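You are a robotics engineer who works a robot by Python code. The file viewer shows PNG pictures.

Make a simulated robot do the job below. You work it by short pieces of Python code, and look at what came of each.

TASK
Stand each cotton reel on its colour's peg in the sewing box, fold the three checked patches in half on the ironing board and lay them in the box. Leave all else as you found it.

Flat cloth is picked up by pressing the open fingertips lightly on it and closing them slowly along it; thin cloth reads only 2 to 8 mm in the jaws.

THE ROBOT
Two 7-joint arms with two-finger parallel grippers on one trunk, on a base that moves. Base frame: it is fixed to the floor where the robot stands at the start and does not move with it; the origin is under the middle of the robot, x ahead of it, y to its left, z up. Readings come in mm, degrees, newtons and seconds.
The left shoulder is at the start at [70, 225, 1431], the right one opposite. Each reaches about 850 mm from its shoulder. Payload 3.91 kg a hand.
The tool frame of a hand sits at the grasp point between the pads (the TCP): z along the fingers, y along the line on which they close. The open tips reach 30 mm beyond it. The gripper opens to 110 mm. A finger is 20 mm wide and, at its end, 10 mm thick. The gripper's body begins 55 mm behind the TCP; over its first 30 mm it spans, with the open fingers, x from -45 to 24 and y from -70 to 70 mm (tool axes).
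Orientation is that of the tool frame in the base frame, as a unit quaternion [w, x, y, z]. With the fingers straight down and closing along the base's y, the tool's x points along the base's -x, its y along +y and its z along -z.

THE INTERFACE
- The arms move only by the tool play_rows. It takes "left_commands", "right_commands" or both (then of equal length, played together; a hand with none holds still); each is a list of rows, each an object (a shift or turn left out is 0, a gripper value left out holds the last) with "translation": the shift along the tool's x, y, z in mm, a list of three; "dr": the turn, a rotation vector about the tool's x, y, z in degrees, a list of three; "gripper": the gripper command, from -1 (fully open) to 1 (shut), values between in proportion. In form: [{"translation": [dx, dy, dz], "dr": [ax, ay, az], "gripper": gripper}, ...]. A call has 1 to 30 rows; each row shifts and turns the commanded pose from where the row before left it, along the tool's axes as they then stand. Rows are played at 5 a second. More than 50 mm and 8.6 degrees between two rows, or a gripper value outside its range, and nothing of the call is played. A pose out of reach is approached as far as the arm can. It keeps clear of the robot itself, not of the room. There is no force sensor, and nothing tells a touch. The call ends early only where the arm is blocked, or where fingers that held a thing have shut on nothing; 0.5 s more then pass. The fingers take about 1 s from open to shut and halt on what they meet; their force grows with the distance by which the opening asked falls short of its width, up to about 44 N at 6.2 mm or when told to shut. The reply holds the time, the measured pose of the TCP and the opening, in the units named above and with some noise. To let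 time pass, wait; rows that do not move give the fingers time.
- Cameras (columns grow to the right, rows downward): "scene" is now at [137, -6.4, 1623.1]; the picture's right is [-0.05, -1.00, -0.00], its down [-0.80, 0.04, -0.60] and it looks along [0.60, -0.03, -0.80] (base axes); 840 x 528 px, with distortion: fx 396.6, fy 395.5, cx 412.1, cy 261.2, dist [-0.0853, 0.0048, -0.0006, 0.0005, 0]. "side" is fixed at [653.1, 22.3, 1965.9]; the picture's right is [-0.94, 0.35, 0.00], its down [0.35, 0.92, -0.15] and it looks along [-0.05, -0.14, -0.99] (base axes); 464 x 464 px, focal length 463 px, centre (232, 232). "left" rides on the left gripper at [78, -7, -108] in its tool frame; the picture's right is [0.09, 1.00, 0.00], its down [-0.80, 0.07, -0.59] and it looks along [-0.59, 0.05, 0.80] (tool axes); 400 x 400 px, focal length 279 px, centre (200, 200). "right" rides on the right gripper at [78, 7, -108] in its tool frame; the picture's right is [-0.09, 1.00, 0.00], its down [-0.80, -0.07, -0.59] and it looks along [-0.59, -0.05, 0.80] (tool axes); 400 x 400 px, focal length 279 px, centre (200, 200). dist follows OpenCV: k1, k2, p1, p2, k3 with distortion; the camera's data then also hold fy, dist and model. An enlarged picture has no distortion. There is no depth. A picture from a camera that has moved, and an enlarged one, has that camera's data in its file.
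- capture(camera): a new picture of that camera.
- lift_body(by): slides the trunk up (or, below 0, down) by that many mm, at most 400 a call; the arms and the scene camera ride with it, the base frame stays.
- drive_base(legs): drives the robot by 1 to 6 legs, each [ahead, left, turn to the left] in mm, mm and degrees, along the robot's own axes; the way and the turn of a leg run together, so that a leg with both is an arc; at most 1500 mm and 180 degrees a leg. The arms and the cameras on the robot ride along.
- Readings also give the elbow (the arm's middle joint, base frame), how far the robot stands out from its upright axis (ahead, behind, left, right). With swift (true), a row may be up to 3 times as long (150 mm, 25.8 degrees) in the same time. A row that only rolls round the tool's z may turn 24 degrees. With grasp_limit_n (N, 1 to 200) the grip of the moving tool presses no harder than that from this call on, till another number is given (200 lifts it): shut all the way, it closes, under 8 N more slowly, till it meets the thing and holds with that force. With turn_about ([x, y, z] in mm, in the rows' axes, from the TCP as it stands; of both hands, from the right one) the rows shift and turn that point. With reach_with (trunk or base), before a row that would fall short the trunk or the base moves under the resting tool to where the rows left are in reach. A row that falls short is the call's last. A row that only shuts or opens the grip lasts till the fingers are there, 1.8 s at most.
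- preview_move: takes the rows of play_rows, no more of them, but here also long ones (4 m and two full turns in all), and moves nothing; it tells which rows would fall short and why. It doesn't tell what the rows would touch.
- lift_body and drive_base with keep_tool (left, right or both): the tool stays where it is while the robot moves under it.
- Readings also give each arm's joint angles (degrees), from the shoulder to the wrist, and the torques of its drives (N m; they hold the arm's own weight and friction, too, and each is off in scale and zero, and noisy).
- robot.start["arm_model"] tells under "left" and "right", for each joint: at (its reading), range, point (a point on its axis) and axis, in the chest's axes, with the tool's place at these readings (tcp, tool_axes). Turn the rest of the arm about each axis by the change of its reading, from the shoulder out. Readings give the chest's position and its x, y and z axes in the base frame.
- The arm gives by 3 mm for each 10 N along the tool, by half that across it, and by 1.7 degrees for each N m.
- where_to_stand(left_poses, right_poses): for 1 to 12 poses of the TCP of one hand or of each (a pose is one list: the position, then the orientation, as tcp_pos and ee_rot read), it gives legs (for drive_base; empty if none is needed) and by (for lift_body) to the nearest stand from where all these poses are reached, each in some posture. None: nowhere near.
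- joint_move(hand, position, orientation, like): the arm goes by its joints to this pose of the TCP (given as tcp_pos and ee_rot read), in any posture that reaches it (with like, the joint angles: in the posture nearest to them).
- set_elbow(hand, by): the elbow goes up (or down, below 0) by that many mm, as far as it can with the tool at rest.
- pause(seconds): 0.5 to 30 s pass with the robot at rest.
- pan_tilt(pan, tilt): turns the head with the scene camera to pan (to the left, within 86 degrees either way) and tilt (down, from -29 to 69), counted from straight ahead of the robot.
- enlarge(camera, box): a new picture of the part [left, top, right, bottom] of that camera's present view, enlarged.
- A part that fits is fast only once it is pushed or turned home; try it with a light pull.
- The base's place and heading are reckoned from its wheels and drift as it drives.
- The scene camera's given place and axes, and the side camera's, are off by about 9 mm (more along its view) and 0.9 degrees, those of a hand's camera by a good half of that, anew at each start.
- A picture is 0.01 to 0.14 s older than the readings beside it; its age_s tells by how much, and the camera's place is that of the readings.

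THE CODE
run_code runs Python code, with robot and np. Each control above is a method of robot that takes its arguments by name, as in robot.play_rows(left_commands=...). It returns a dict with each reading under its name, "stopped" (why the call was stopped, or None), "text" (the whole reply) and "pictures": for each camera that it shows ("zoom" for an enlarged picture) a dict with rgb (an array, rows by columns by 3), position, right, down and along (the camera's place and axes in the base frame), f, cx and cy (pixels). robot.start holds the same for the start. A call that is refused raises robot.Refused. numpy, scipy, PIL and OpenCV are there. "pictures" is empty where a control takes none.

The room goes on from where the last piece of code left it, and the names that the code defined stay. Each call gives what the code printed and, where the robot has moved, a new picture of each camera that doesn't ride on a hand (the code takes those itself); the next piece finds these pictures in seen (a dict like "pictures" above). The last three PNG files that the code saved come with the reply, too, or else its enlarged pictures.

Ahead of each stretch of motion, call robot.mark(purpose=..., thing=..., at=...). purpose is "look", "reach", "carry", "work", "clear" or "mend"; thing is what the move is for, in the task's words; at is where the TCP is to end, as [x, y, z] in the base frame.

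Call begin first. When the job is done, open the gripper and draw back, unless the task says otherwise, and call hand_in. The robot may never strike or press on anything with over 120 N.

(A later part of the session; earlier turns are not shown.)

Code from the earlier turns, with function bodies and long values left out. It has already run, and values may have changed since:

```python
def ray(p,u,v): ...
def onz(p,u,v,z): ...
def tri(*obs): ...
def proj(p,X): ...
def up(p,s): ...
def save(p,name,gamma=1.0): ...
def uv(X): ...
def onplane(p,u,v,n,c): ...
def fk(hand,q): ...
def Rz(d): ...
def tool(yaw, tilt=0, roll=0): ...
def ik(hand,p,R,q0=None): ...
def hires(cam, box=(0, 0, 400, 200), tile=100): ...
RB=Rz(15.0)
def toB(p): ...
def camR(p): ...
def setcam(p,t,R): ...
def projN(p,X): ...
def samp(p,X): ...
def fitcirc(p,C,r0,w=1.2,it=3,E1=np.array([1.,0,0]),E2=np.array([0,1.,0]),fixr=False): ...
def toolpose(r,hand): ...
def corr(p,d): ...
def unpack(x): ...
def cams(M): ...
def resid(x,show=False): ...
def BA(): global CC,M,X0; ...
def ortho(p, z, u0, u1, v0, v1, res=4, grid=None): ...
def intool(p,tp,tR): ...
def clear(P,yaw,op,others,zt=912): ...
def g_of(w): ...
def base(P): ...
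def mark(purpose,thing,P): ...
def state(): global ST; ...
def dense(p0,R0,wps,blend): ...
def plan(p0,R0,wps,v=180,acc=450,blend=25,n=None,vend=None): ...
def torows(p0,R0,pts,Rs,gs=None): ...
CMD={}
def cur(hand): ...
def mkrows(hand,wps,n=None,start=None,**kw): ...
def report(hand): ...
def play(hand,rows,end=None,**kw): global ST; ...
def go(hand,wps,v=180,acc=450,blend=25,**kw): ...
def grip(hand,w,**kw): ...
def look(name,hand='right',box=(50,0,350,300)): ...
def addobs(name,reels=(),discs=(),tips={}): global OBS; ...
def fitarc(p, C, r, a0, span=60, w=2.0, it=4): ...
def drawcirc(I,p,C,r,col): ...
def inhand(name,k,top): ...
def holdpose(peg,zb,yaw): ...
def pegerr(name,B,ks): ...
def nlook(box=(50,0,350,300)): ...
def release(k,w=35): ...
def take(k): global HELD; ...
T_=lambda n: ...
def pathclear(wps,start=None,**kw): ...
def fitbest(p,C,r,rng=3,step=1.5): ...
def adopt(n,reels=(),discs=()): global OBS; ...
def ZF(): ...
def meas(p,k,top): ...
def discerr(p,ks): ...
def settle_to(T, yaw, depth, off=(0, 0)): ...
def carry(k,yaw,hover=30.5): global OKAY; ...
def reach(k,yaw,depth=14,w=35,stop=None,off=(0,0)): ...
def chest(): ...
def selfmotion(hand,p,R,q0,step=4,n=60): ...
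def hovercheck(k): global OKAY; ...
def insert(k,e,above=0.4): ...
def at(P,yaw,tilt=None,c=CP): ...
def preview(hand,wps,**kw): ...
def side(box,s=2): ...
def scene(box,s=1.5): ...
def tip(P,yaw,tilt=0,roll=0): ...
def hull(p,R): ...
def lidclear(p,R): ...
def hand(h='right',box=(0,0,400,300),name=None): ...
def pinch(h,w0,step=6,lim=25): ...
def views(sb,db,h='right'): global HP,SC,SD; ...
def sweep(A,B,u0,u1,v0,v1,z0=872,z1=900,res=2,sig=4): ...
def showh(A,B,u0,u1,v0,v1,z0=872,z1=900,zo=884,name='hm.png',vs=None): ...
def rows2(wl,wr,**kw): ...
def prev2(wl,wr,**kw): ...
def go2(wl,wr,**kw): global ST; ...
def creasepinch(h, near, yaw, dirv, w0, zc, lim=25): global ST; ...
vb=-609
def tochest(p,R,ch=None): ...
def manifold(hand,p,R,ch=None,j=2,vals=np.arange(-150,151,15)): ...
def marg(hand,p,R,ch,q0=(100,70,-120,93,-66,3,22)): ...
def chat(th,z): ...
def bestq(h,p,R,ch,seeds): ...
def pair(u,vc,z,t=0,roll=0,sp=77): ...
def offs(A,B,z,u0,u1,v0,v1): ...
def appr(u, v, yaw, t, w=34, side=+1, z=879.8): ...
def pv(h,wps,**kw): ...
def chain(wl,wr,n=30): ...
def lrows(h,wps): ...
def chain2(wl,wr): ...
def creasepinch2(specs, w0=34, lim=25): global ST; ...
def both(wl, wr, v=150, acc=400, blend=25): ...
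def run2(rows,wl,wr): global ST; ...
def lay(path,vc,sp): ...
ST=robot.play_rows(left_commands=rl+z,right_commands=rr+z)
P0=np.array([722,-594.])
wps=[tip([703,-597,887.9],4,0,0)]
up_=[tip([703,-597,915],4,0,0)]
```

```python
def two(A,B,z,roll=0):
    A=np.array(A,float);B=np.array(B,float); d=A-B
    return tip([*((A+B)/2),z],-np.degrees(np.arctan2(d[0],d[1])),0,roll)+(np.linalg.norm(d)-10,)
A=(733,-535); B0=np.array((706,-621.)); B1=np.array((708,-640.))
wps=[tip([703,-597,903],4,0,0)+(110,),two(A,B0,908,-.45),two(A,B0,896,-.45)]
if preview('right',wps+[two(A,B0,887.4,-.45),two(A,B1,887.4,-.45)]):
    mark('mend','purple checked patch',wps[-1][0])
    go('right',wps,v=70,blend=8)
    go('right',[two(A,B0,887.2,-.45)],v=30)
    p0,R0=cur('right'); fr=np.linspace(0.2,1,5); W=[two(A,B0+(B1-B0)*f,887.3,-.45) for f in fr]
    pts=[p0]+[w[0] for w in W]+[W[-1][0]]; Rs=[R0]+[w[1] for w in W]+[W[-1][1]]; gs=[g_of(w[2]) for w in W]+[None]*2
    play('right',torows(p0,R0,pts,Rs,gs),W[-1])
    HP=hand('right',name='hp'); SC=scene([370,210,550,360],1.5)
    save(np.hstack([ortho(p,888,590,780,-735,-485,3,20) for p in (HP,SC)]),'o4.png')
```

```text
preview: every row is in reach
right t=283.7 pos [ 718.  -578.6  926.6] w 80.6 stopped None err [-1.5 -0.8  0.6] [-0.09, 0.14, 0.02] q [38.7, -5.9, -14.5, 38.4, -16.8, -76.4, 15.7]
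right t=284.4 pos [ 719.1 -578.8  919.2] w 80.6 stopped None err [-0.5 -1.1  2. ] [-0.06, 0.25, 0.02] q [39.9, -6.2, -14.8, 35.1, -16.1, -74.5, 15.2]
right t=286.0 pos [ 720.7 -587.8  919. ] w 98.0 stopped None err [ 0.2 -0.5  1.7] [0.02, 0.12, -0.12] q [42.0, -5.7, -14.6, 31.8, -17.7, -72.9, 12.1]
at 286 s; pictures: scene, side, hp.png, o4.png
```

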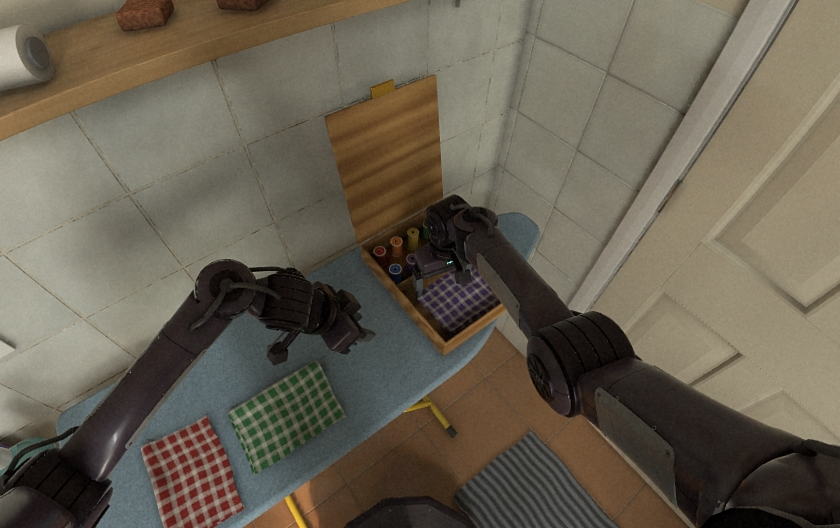

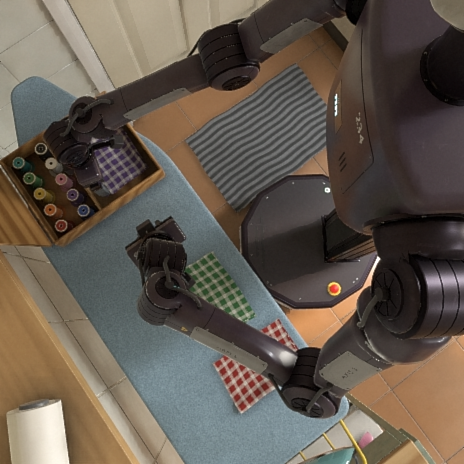

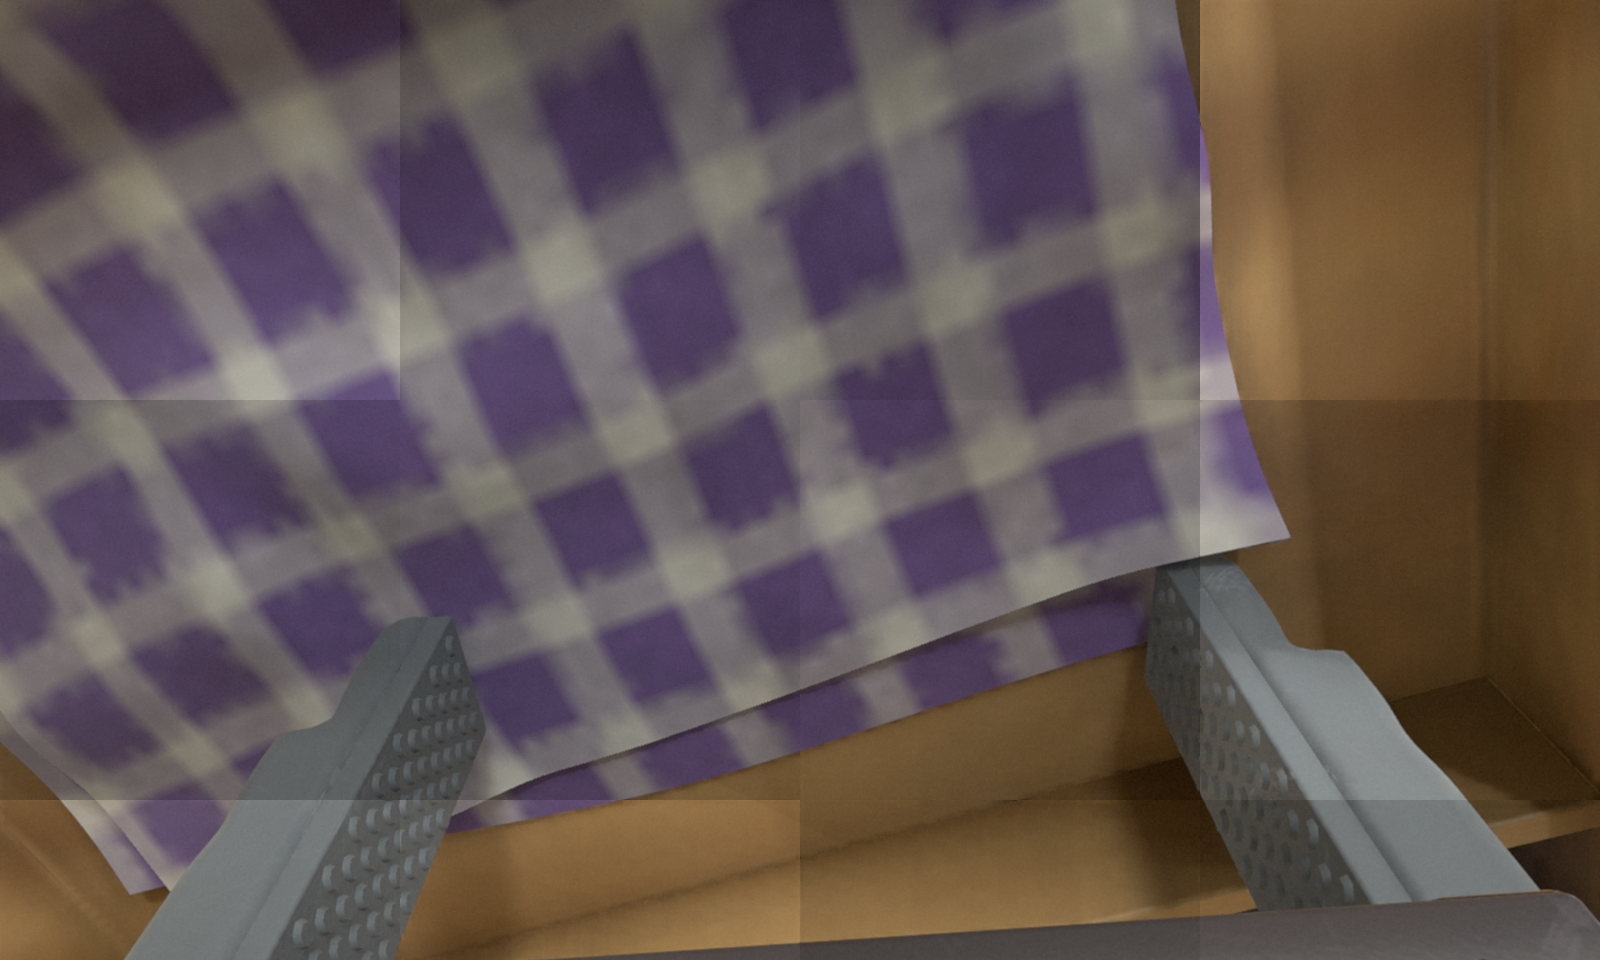

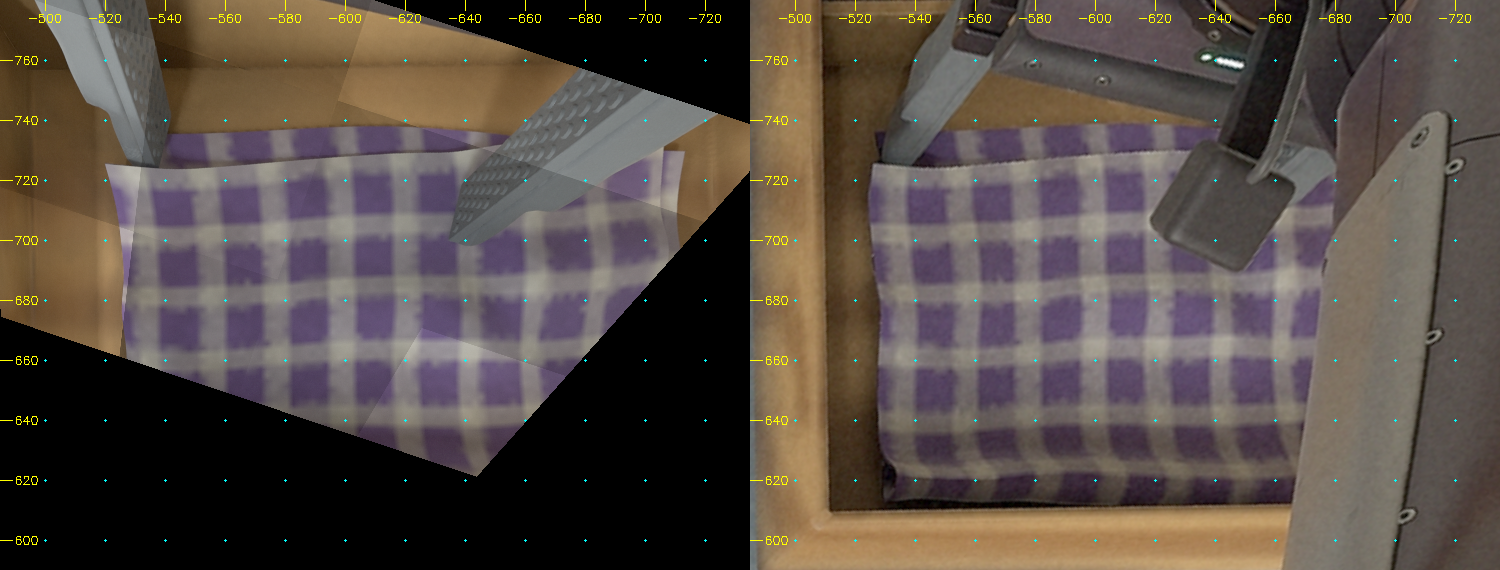

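```python
SC=scene([210,350,370,490],1.5); save(ortho(SC,881,580,760,-300,-70,4,20),'o5.png')
def Lp(u,v,z,t,r=0,yaw=-90): return tip([u,v,z],yaw,t,-r)
def Rp(u,v,z,t,r=0,yaw=90): return tip([u,v,z],yaw,t,r)
gL,gR=-112,-262; s2=(gL-gR)/2
for tR,tL in ((5,5),(15,5),(22,5),(15,15),(22,15),(28,10)):
    wl=[Lp(700,-300,965,25),Lp(710,-200,950,18),Lp(715,-140,930,10),Lp(725,gL,905,tL),Lp(725,gL,882,tL),
        Lp(715,gL-15,930,tL+5),Lp(720,gL-70,985,20),Lp(745,gL-160,1030,30,-5),Lp(755,gL-230,1066,34,-10),Lp(750,vb+s2,1066,28,-12),Lp(782,vb+s2,1054,26,-22),Lp(700,vb+s2,965,18,-14),Lp(633,vb+s2,895,11,-10)]
    wr=[Rp(718,-585,965,0,0,0),Rp(700,-480,985,10,0,45),Rp(710,-330,950,tR,0,80),Rp(725,gR,905,tR),Rp(725,gR,882,tR),
        Rp(715,gR-15,930,tR),Rp(720,gR-70,985,tR),Rp(745,gR-160,1030,tR,-5),Rp(755,gR-230,1066,tR,-10),Rp(750,vb-s2,1066,tR,-12),Rp(782,vb-s2,1054,tR,-22),Rp(700,vb-s2,965,12,-14),Rp(633,vb-s2,895,10,-10)]
    print(tR,tL,robot.preview_move(left_commands=lrows('left',wl),right_commands=lrows('right',wr))['text'][:420])
```

```text
5 5 right hand would fall short: row 4, 5, 6 (row 4: the arm would meet the robot's body; short by 45.0 mm and 5.0 degrees; another posture of the arm reaches the last pose; with reach_with the robot looks for a place from which the rows are in reach)
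15 5 right hand would fall short: row 4, 5, 6 (row 4: the arm would meet the robot's body; short by 24.0 mm and 3.0 degrees; another posture of the arm reaches the last pose; with reach_with the robot looks for a place from which the rows are in reach)
22 5 right hand would fall short: row 4, 5, 6 (row 4: the arm would meet the robot's body; short by 17.0 mm and 2.0 degrees; another posture of the arm reaches the last pose; with reach_with the robot looks for a place from which the rows are in reach)
15 15 right hand would fall short: row 4, 5, 6 (row 4: the arm would meet the robot's body; short by 24.0 mm and 3.0 degrees; another posture of the arm reaches the last pose; with reach_with the robot looks for a place from which the rows are in reach)
22 15 right hand would fall short: row 4, 5, 6 (row 4: the arm would meet the robot's body; short by 17.0 mm and 2.0 degrees; another posture of the arm reaches the last pose; with reach_with the robot looks for a place from which the rows are in reach)
28 10 right hand would fall short: row 4, 5, 10, 11 (row 4: the arm would meet the robot's body; short by 17.0 mm and 2.0 degrees; another posture of the arm reaches the last pose; with reach_with the robot looks for a place from which the rows are in reach)
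at 286 s; pictures: scene, side, o5.png
```

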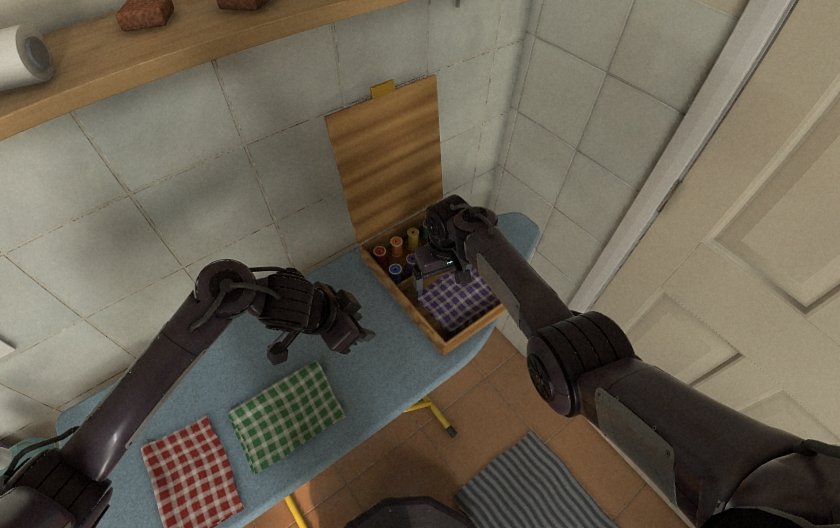

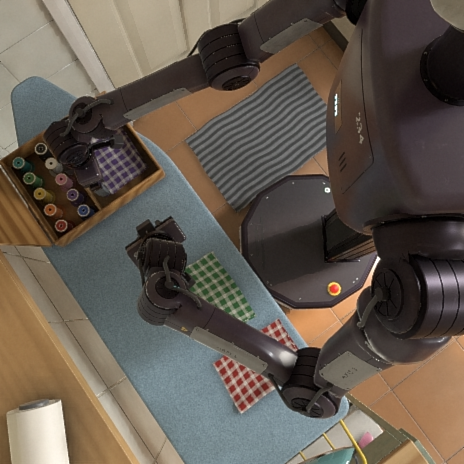

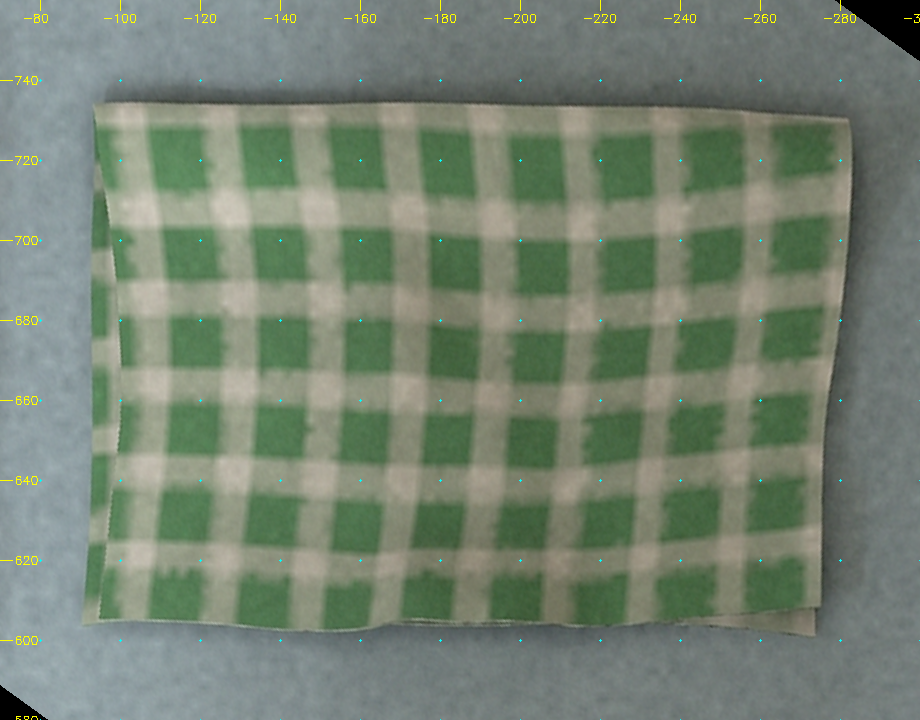

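```python
def basec():
    x,y,h=ST['robot x, y, heading']; return RB.T@np.array([x,y,0.]),h-15
def rotw(w,d):
    c,_=basec(); return (c+Rz(d)@(w[0]-c),Rz(d)@w[1])+tuple(w[2:])
print(basec())
for D in (20,25,30):
  for tR,tL in ((5,10),(10,10)):
    wl=[Lp(700,-350,965,22),rotw(Lp(727,gL,940,tL+8),-D)]*1+[rotw(w,-D) for w in [Lp(727,gL,905,tL),Lp(727,gL,882,tL),Lp(715,gL,930,tL+3),Lp(700,gL-10,1015,tL+10)]]
    wr=[Rp(718,-585,965,0,0,0),rotw(Rp(724,gR,960,tR),-D)]+[rotw(w,-D) for w in [Rp(724,gR,905,tR),Rp(724,gR,882,tR),Rp(712,gR,930,tR),Rp(697,gR-10,1015,tR)]]
    wl+=[Lp(735,-360,1060,32,-5,-100),Lp(750,vb+s2,1066,28,-12),Lp(782,vb+s2,1054,26,-22),Lp(700,vb+s2,965,18,-14),Lp(633,vb+s2,895,11,-10)]
    wr+=[Rp(709,-360-148,1060,tR,-5,80),Rp(750,vb-s2,1066,tR,-12),Rp(782,vb-s2,1054,tR,-22),Rp(700,vb-s2,965,tR,-14),Rp(633,vb-s2,895,5,-10)]
    print(D,tR,tL,robot.preview_move(left_commands=lrows('left',wl),right_commands=lrows('right',wr))['text'][:420])
```

```text
(array([ 260.1, -173.5,    0. ]), -33.1)
20 5 10 every row is in reach
20 10 10 every row is in reach
25 5 10 every row is in reach
25 10 10 every row is in reach
30 5 10 every row is in reach
30 10 10 every row is in reach
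at 286 s; pictures: scene, side
```

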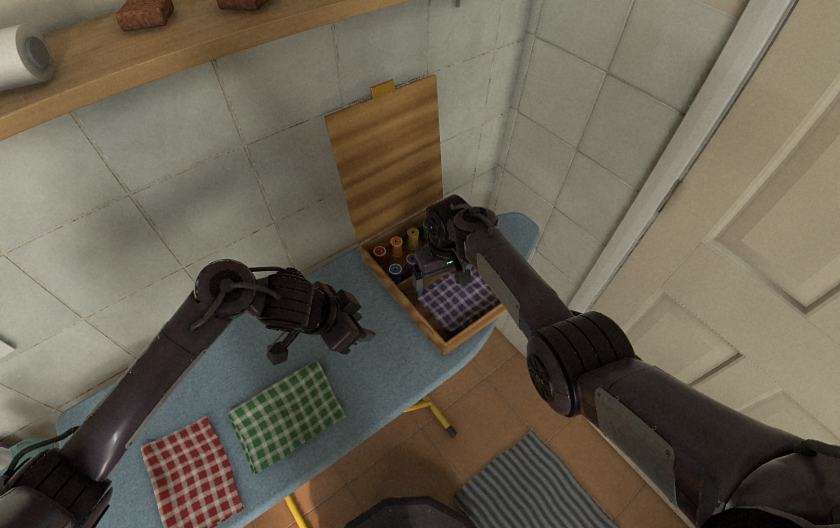

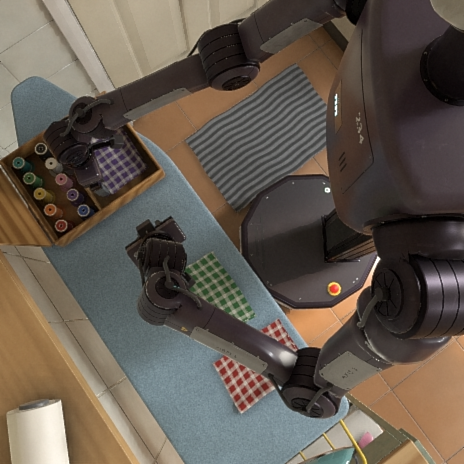

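```python
D=22; tR,tL=5,10; W0=30
wl=[rotw(Lp(730,gL,950,tL+8),-D)+(W0,)]
wr=[tip([719,-587,925],-13,0,0)+(98,),tip([705,-575,975],5,0,0)+(70,),rotw(Rp(727,gR,962,tR),-D)+(W0,)]
if prev2(wl,wr):
    mark('reach','green checked patch',wr[-1][0])
    go2(wl,wr)
    SD=side([20,85,170,225],2); SC=scene([370,210,550,360],1.5)
    save(np.hstack([ortho(p,888,590,780,-735,-485,3,20) for p in (SD,SC)]),'o4.png')
    mark('reach','green checked patch',Rp(727,gR,962,tR)[0])
    ST=robot.drive_base(legs=[[0,0,D]]); CMD.clear(); print(ST['stopped'],basec(),cur('left')[0],cur('right')[0])
    HL=hand('left',name='hl'); HP=hand('right',name='hp')
```

```text
preview: every row is in reach
left t=292.5 pos [ 721.3 -283.8  978.6] w 30.0 stopped None err [-1.   0.1  0.1] [-0.27, 0.01, 0.28] q [29.1, 41.8, -45.6, 92.5, -72.3, -26.9, 35.2]
right t=292.5 pos [ 658.1 -433.5  992.6] w 30.0 stopped None err [-0.8 -0.6  0.7] [0.13, 0.28, -0.13] q [72.1, 11.6, -99.3, 72.7, -68.6, -9.6, 48.7]
None (array([ 263.1, -173.8,    0. ]), -11.5) [ 730.  -107.6  979. ] [ 725.8 -270.2  992.4]
at 294 s; pictures: scene, side, o4.png, hl.png, hp.png
```

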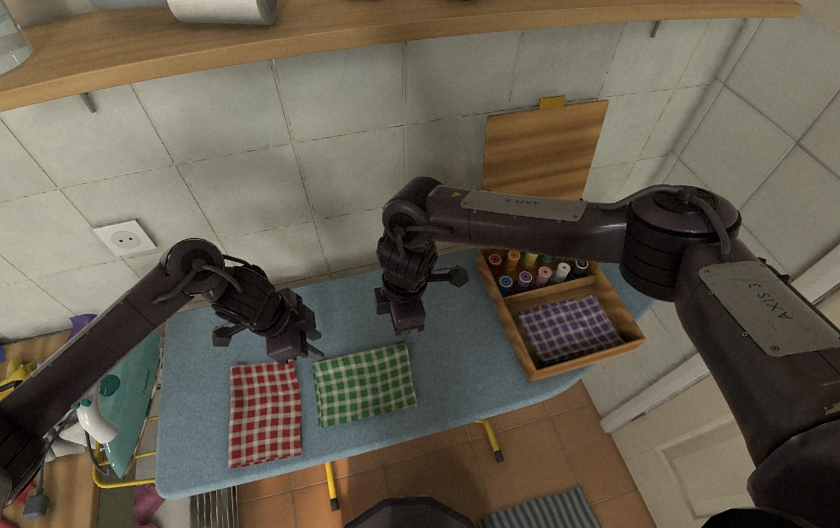

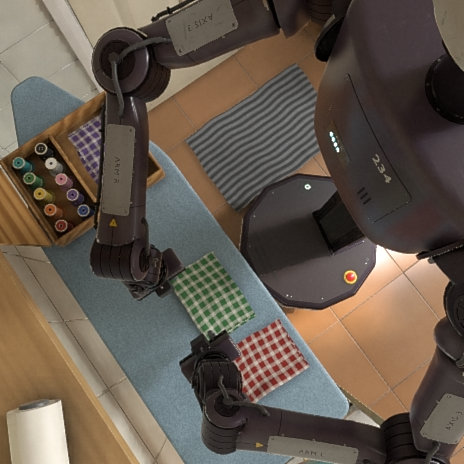

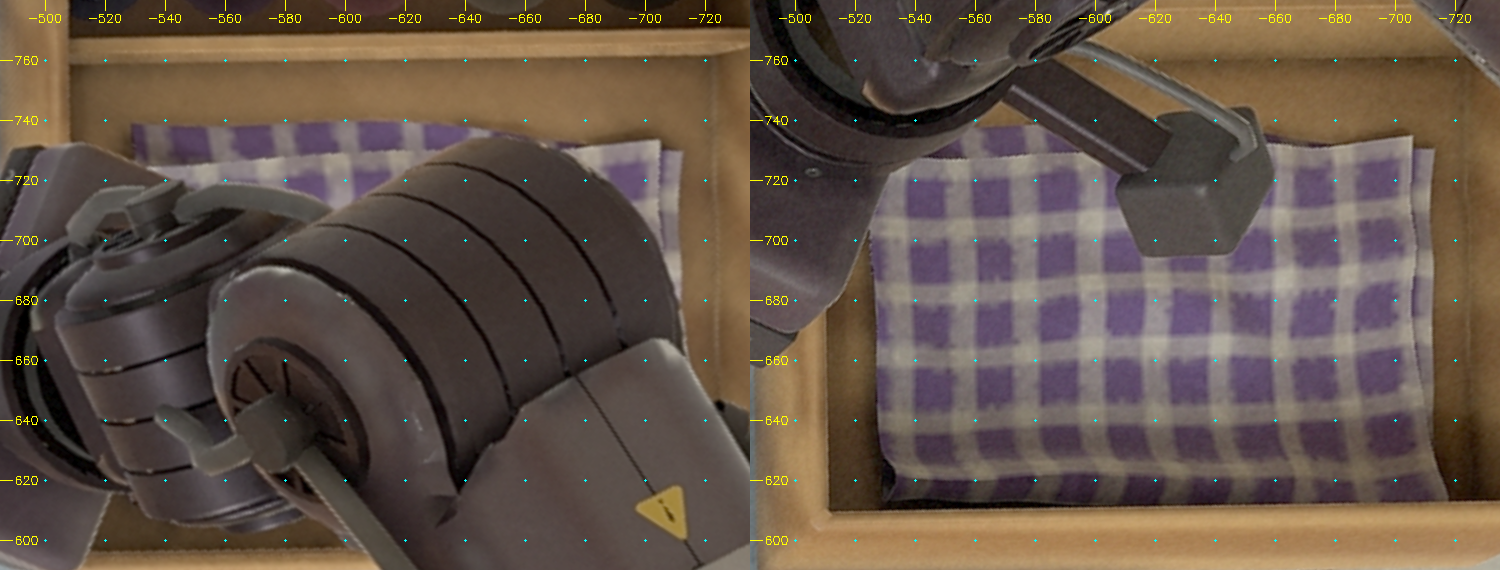

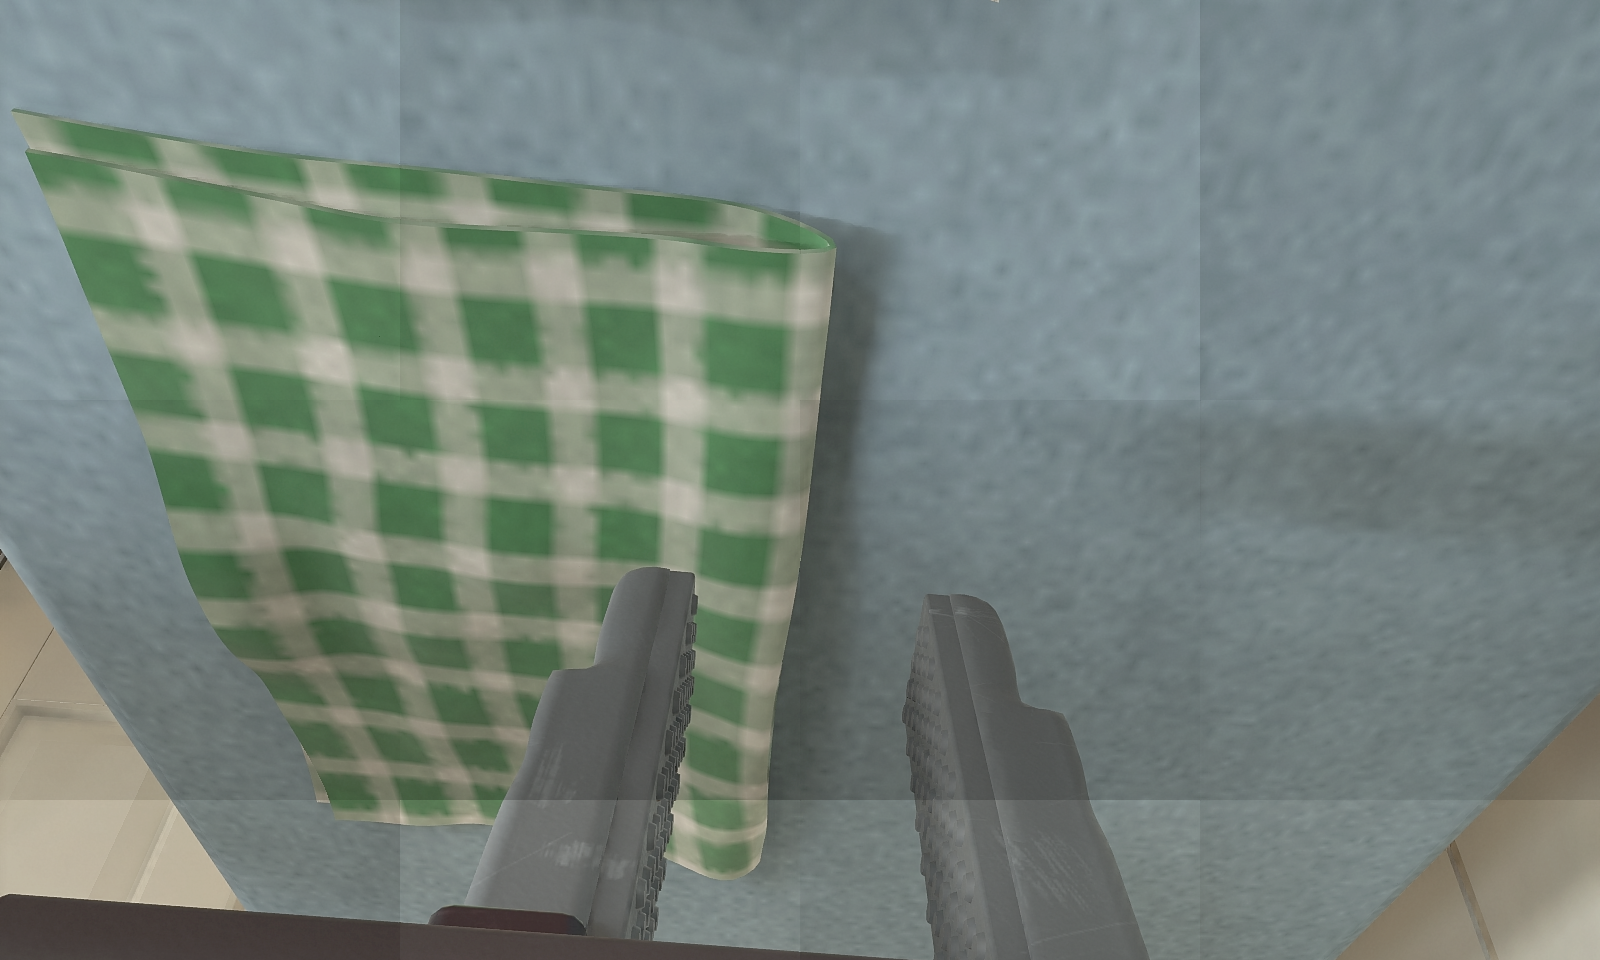

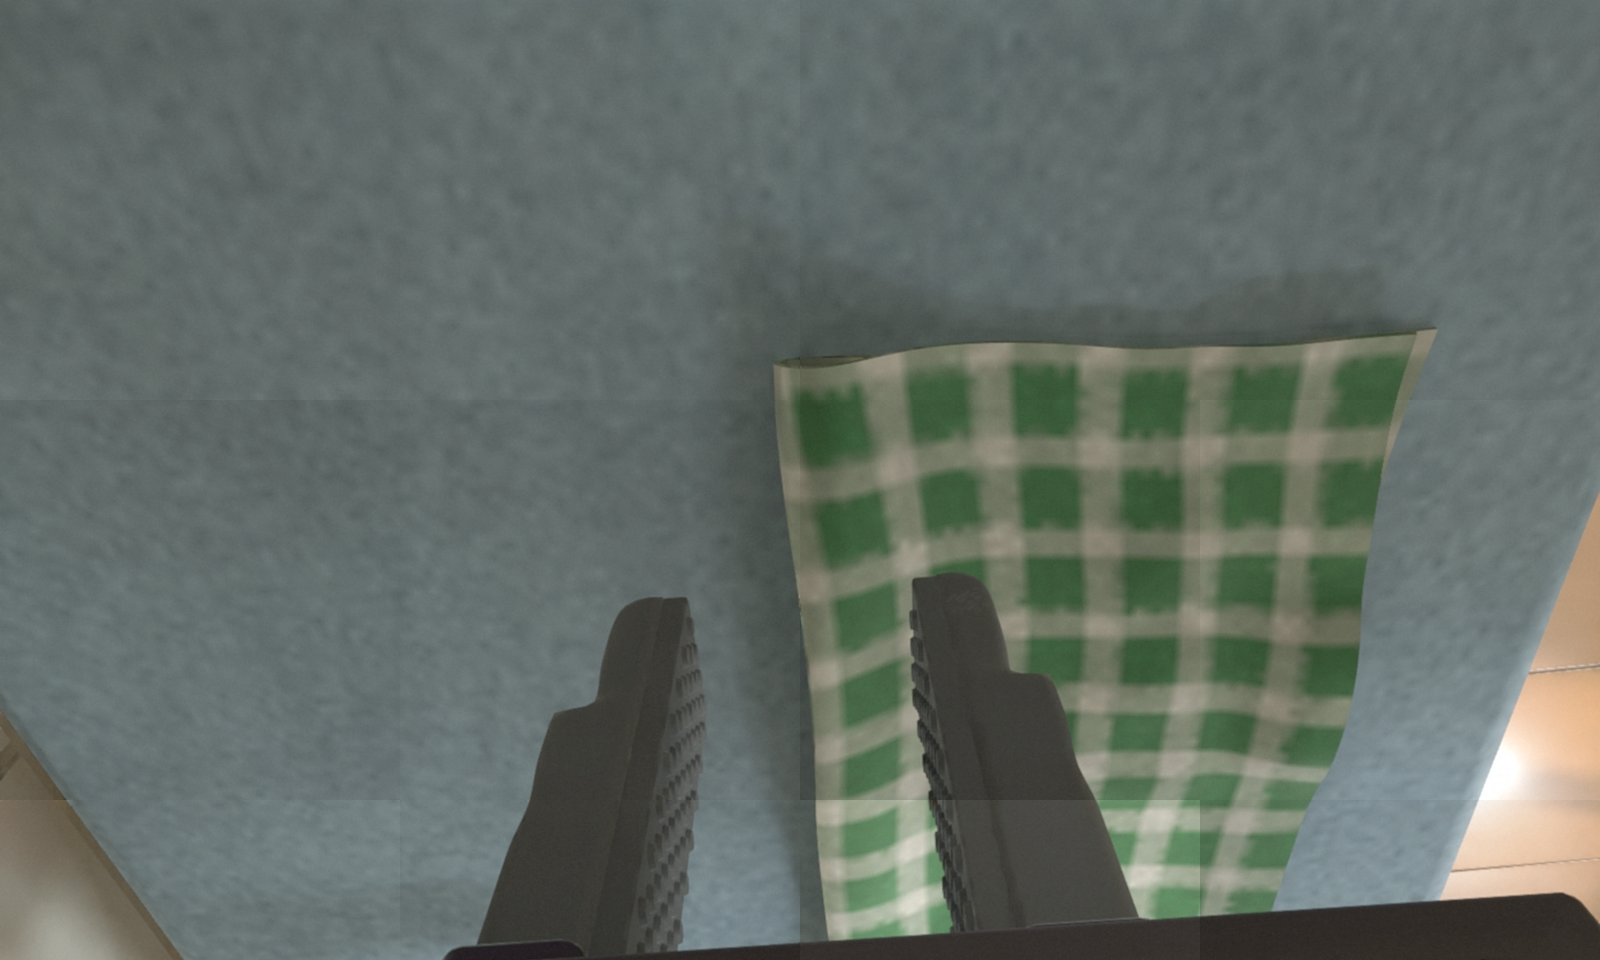

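```python
SC=scene([290,320,440,440],1.5); SD=side([150,235,270,355],2)
print(offs(SD,SC,881,615,725,-250,-130), offs(SD,HP,881,660,740,-295,-240))
for q in [(775,365),(785,480),(805,640)]: print('R',onz(HP,*q,883))
for q in [(836,247),(822,385),(800,570)]: print('L',onz(HL,*q,883))
save(np.hstack([ortho(p,882,660,760,-300,-70,3,20) for p in (SC,HL,HP)]),'o6.png')
```

```text
true-minus-reckoned du 0.0 dv -0.2 q 0.98 true-minus-reckoned du 0.5 dv -3.5 q 0.53
R [ 728.9 -279.1  883. ]
R [ 729.4 -255.6  883. ]
R [ 729.  -216.4  883. ]
L [732.8 -93.  883. ]
L [ 732.9 -117.9  883. ]
L [ 732.6 -161.9  883. ]
at 294 s; pictures: none, as the robot has not moved
```

```python
vL,vR=-113,-261; nL,nR=718.,715.; zL,zR=881.6,880.3; dL,dR=5,8
wl=[Lp(nL+15,vL,905,tL),Lp(nL+15,vL,892,tL)]; wr=[Rp(nR+15,vR,905,tR),Rp(nR+15,vR,891,tR)]
wl2=[Lp(nL+15,vL,zL,tL),Lp(nL+15-dL,vL,zL+.3,tL)]; wr2=[Rp(nR+15,vR,zR+.3,tR),Rp(nR+15-dR,vR,zR+.6,tR)]
if prev2(wl+wl2,wr+wr2):
    mark('reach','green checked patch',wr2[-1][0])
    r1=rows2(wl,wr,v=120)
    r2=dict(left_commands=torows(wl[-1][0],wl[-1][1],[(wl[-1][0]+3*wl2[0][0])/4,wl2[0][0],wl2[0][0],(wl2[0][0]+wl2[1][0])/2,wl2[1][0]],[wl[-1][1]]*5,[None]*5),
            right_commands=torows(wr[-1][0],wr[-1][1],[(wr[-1][0]+3*wr2[0][0])/4,wr2[0][0],wr2[0][0],(wr2[0][0]+wr2[1][0])/2,wr2[1][0]],[wr[-1][1]]*5,[None]*5))
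    run2({k:r1[k]+r2[k] for k in r1},wl2,wr2)
    creasepinch2({'left':((nL-dL,vL),(1,0),-90,tL,zL),'right':((nR-dR,vR),(1,0),90,tR,zR+.3)},w0=30)
    HL=hand('left',name='hl'); HP=hand('right',name='hp')
```

```text
preview: every row is in reach
  preview: every row is in reach
left t=296.6 pos [ 729.  -107.5  912.7] w 30.0 stopped None err [1.  0.2 1.3] [-0.19, 0.25, -0.35] q [30.6, 35.0, -52.7, 80.6, -67.2, -34.4, 29.9]
right t=296.6 pos [ 723.6 -262.7  912.2] w 30.0 stopped None err [1.6 0.9 1.4] [-0.12, -0.16, 0.2] q [64.4, 5.8, -103.6, 59.4, -59.6, -10.4, 40.9]
left t=299.2 pos [ 714.9 -107.2  912.7] w 2.3 stopped None err [0.9 0.6 1.6] [-0.31, 0.05, 0.01] q [28.7, 36.4, -52.8, 83.9, -66.5, -35.2, 31.5]
right t=299.2 pos [ 709.2 -262.3  912.3] w 2.3 stopped None err [1.2 1.3 1.8] [-0.07, -0.41, 0.03] q [63.9, 8.2, -103.4, 64.3, -59.3, -12.8, 42.9]
at 299 s; pictures: scene, side, hl.png, hp.png
```

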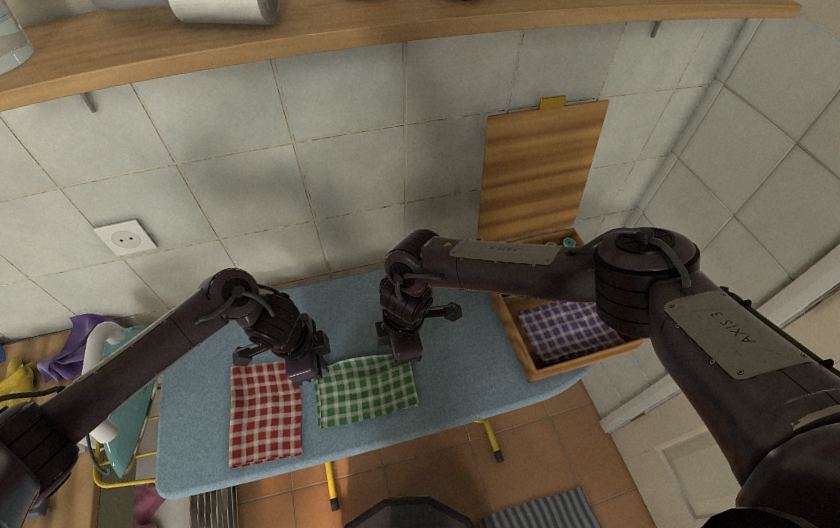

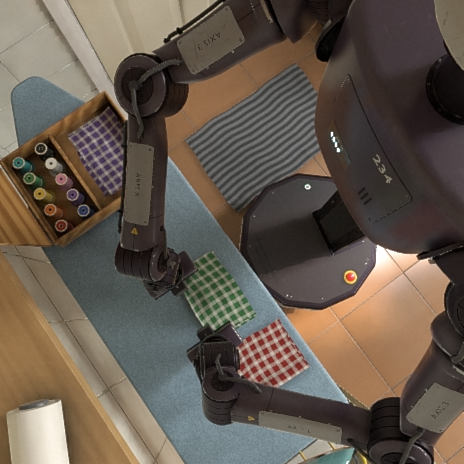

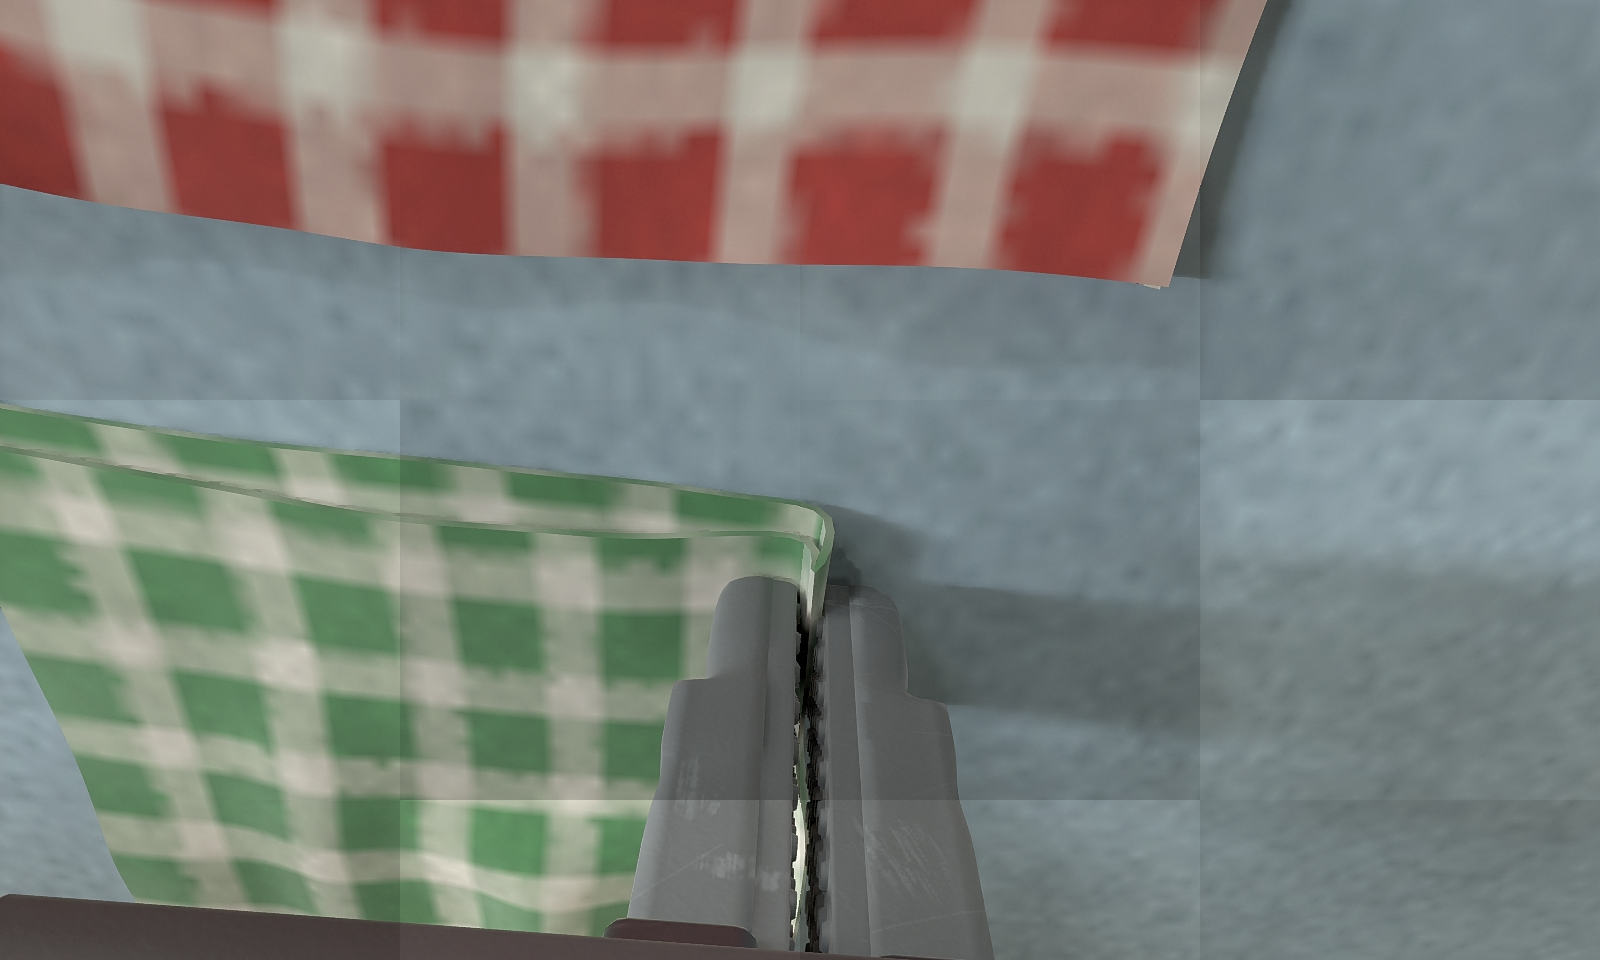

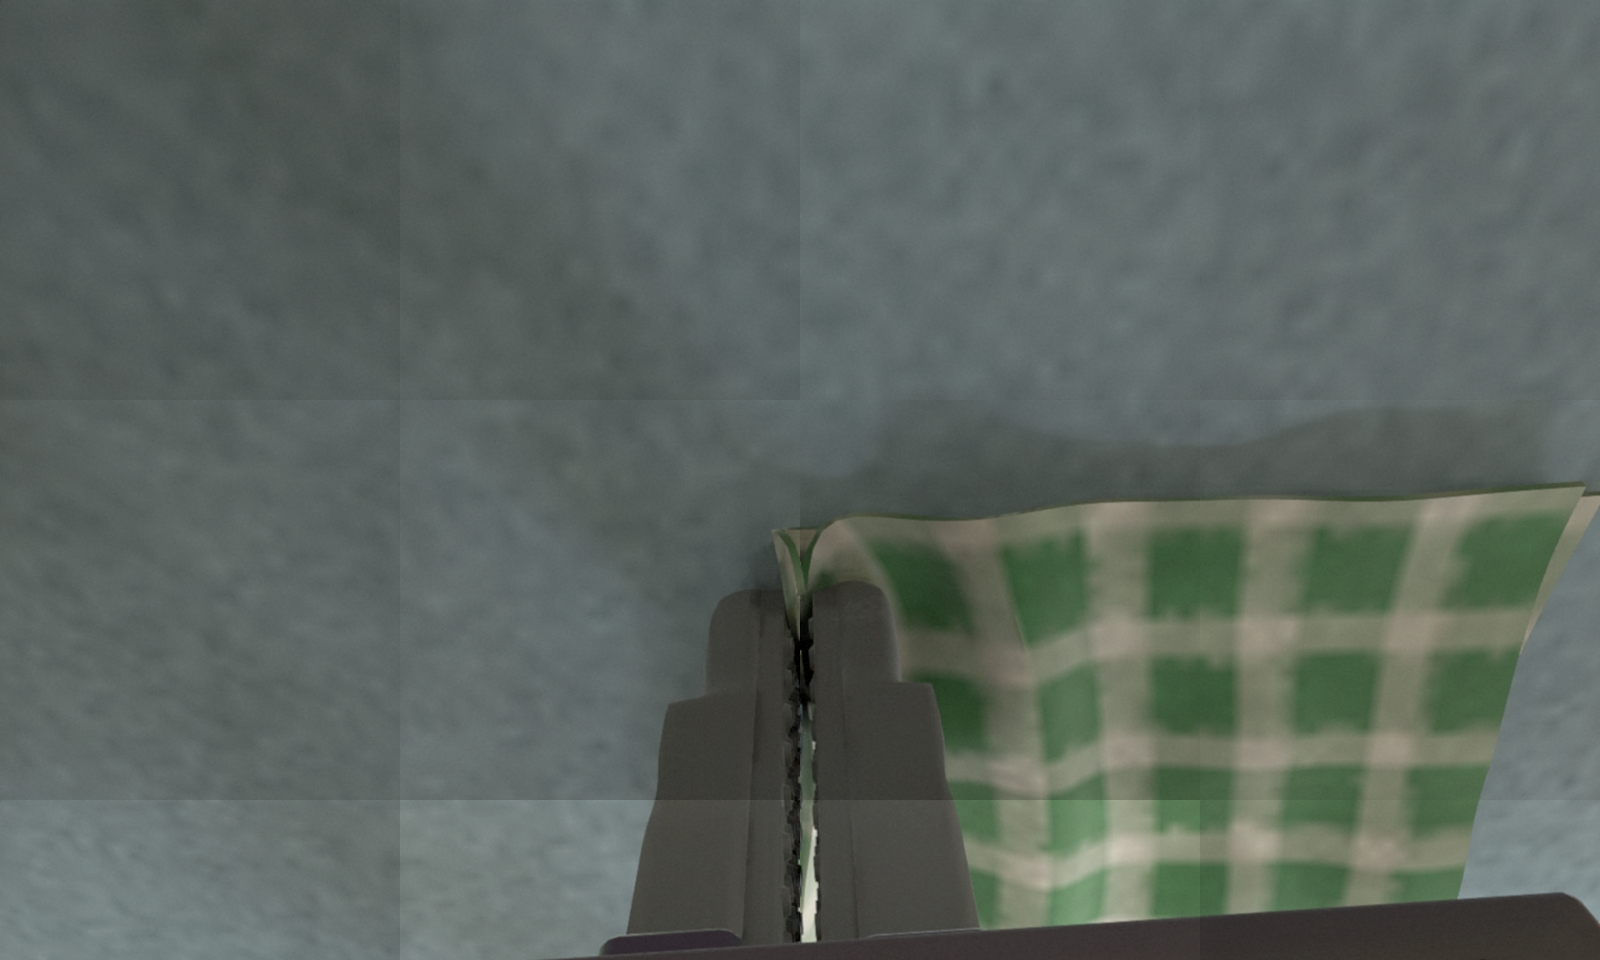

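```python
sp=74.; vm=(vL+vR)/2
wl=[Lp(700,vm+sp,935,tL+3),Lp(690,vm+sp-8,1030,tL+12)]; wr=[Rp(697,vm-sp,935,tR),Rp(690,vm-sp-8,1030,tR)]
mark('carry','green checked patch',wr[-1][0])
if run2(both(wl,wr,v=160),wl,wr):
    mark('carry','green checked patch',rotw(wr[-1],-22)[0])
    ST=robot.drive_base(legs=[[0,0,-22]]); CMD.clear(); print(ST['stopped'],basec()); report('left'); report('right')
    HL=hand('left',name='hl'); HP=hand('right',name='hp'); SC=scene([270,240,460,400],1.5); save(SC,'sc.png',0.8)
```

```text
rows 7 tip distance 148.0 148.4
  preview: every row is in reach
left t=301.1 pos [ 690.3 -108.7 1058.3] w 2.3 stopped None err [0.3 1.1 0.5] [-0.1, 0.03, -0.03] q [36.5, 54.1, -51.9, 112.2, -72.9, -17.1, 52.1]
right t=301.1 pos [ 689.9 -270.4 1060.1] w 2.3 stopped None err [-0.1  1.2  0.2] [0.04, -0.16, -0.21] q [80.8, 18.0, -99.9, 91.4, -72.8, -7.1, 61.2]
None (array([ 257.3, -176.5,    0. ]), -34.0)
left t=303.1 pos [ 683.1 -275.6 1057.9] w 2.3 stopped None q [36.4, 54.1, -52.0, 112.3, -72.8, -17.2, 52.1]
right t=303.1 pos [ 621.7 -425.2 1059.9] w 2.3 stopped None q [80.7, 17.9, -99.9, 91.4, -72.8, -7.2, 61.1]
at 317 s; pictures: scene, side, hl.png, hp.png, sc.png
```

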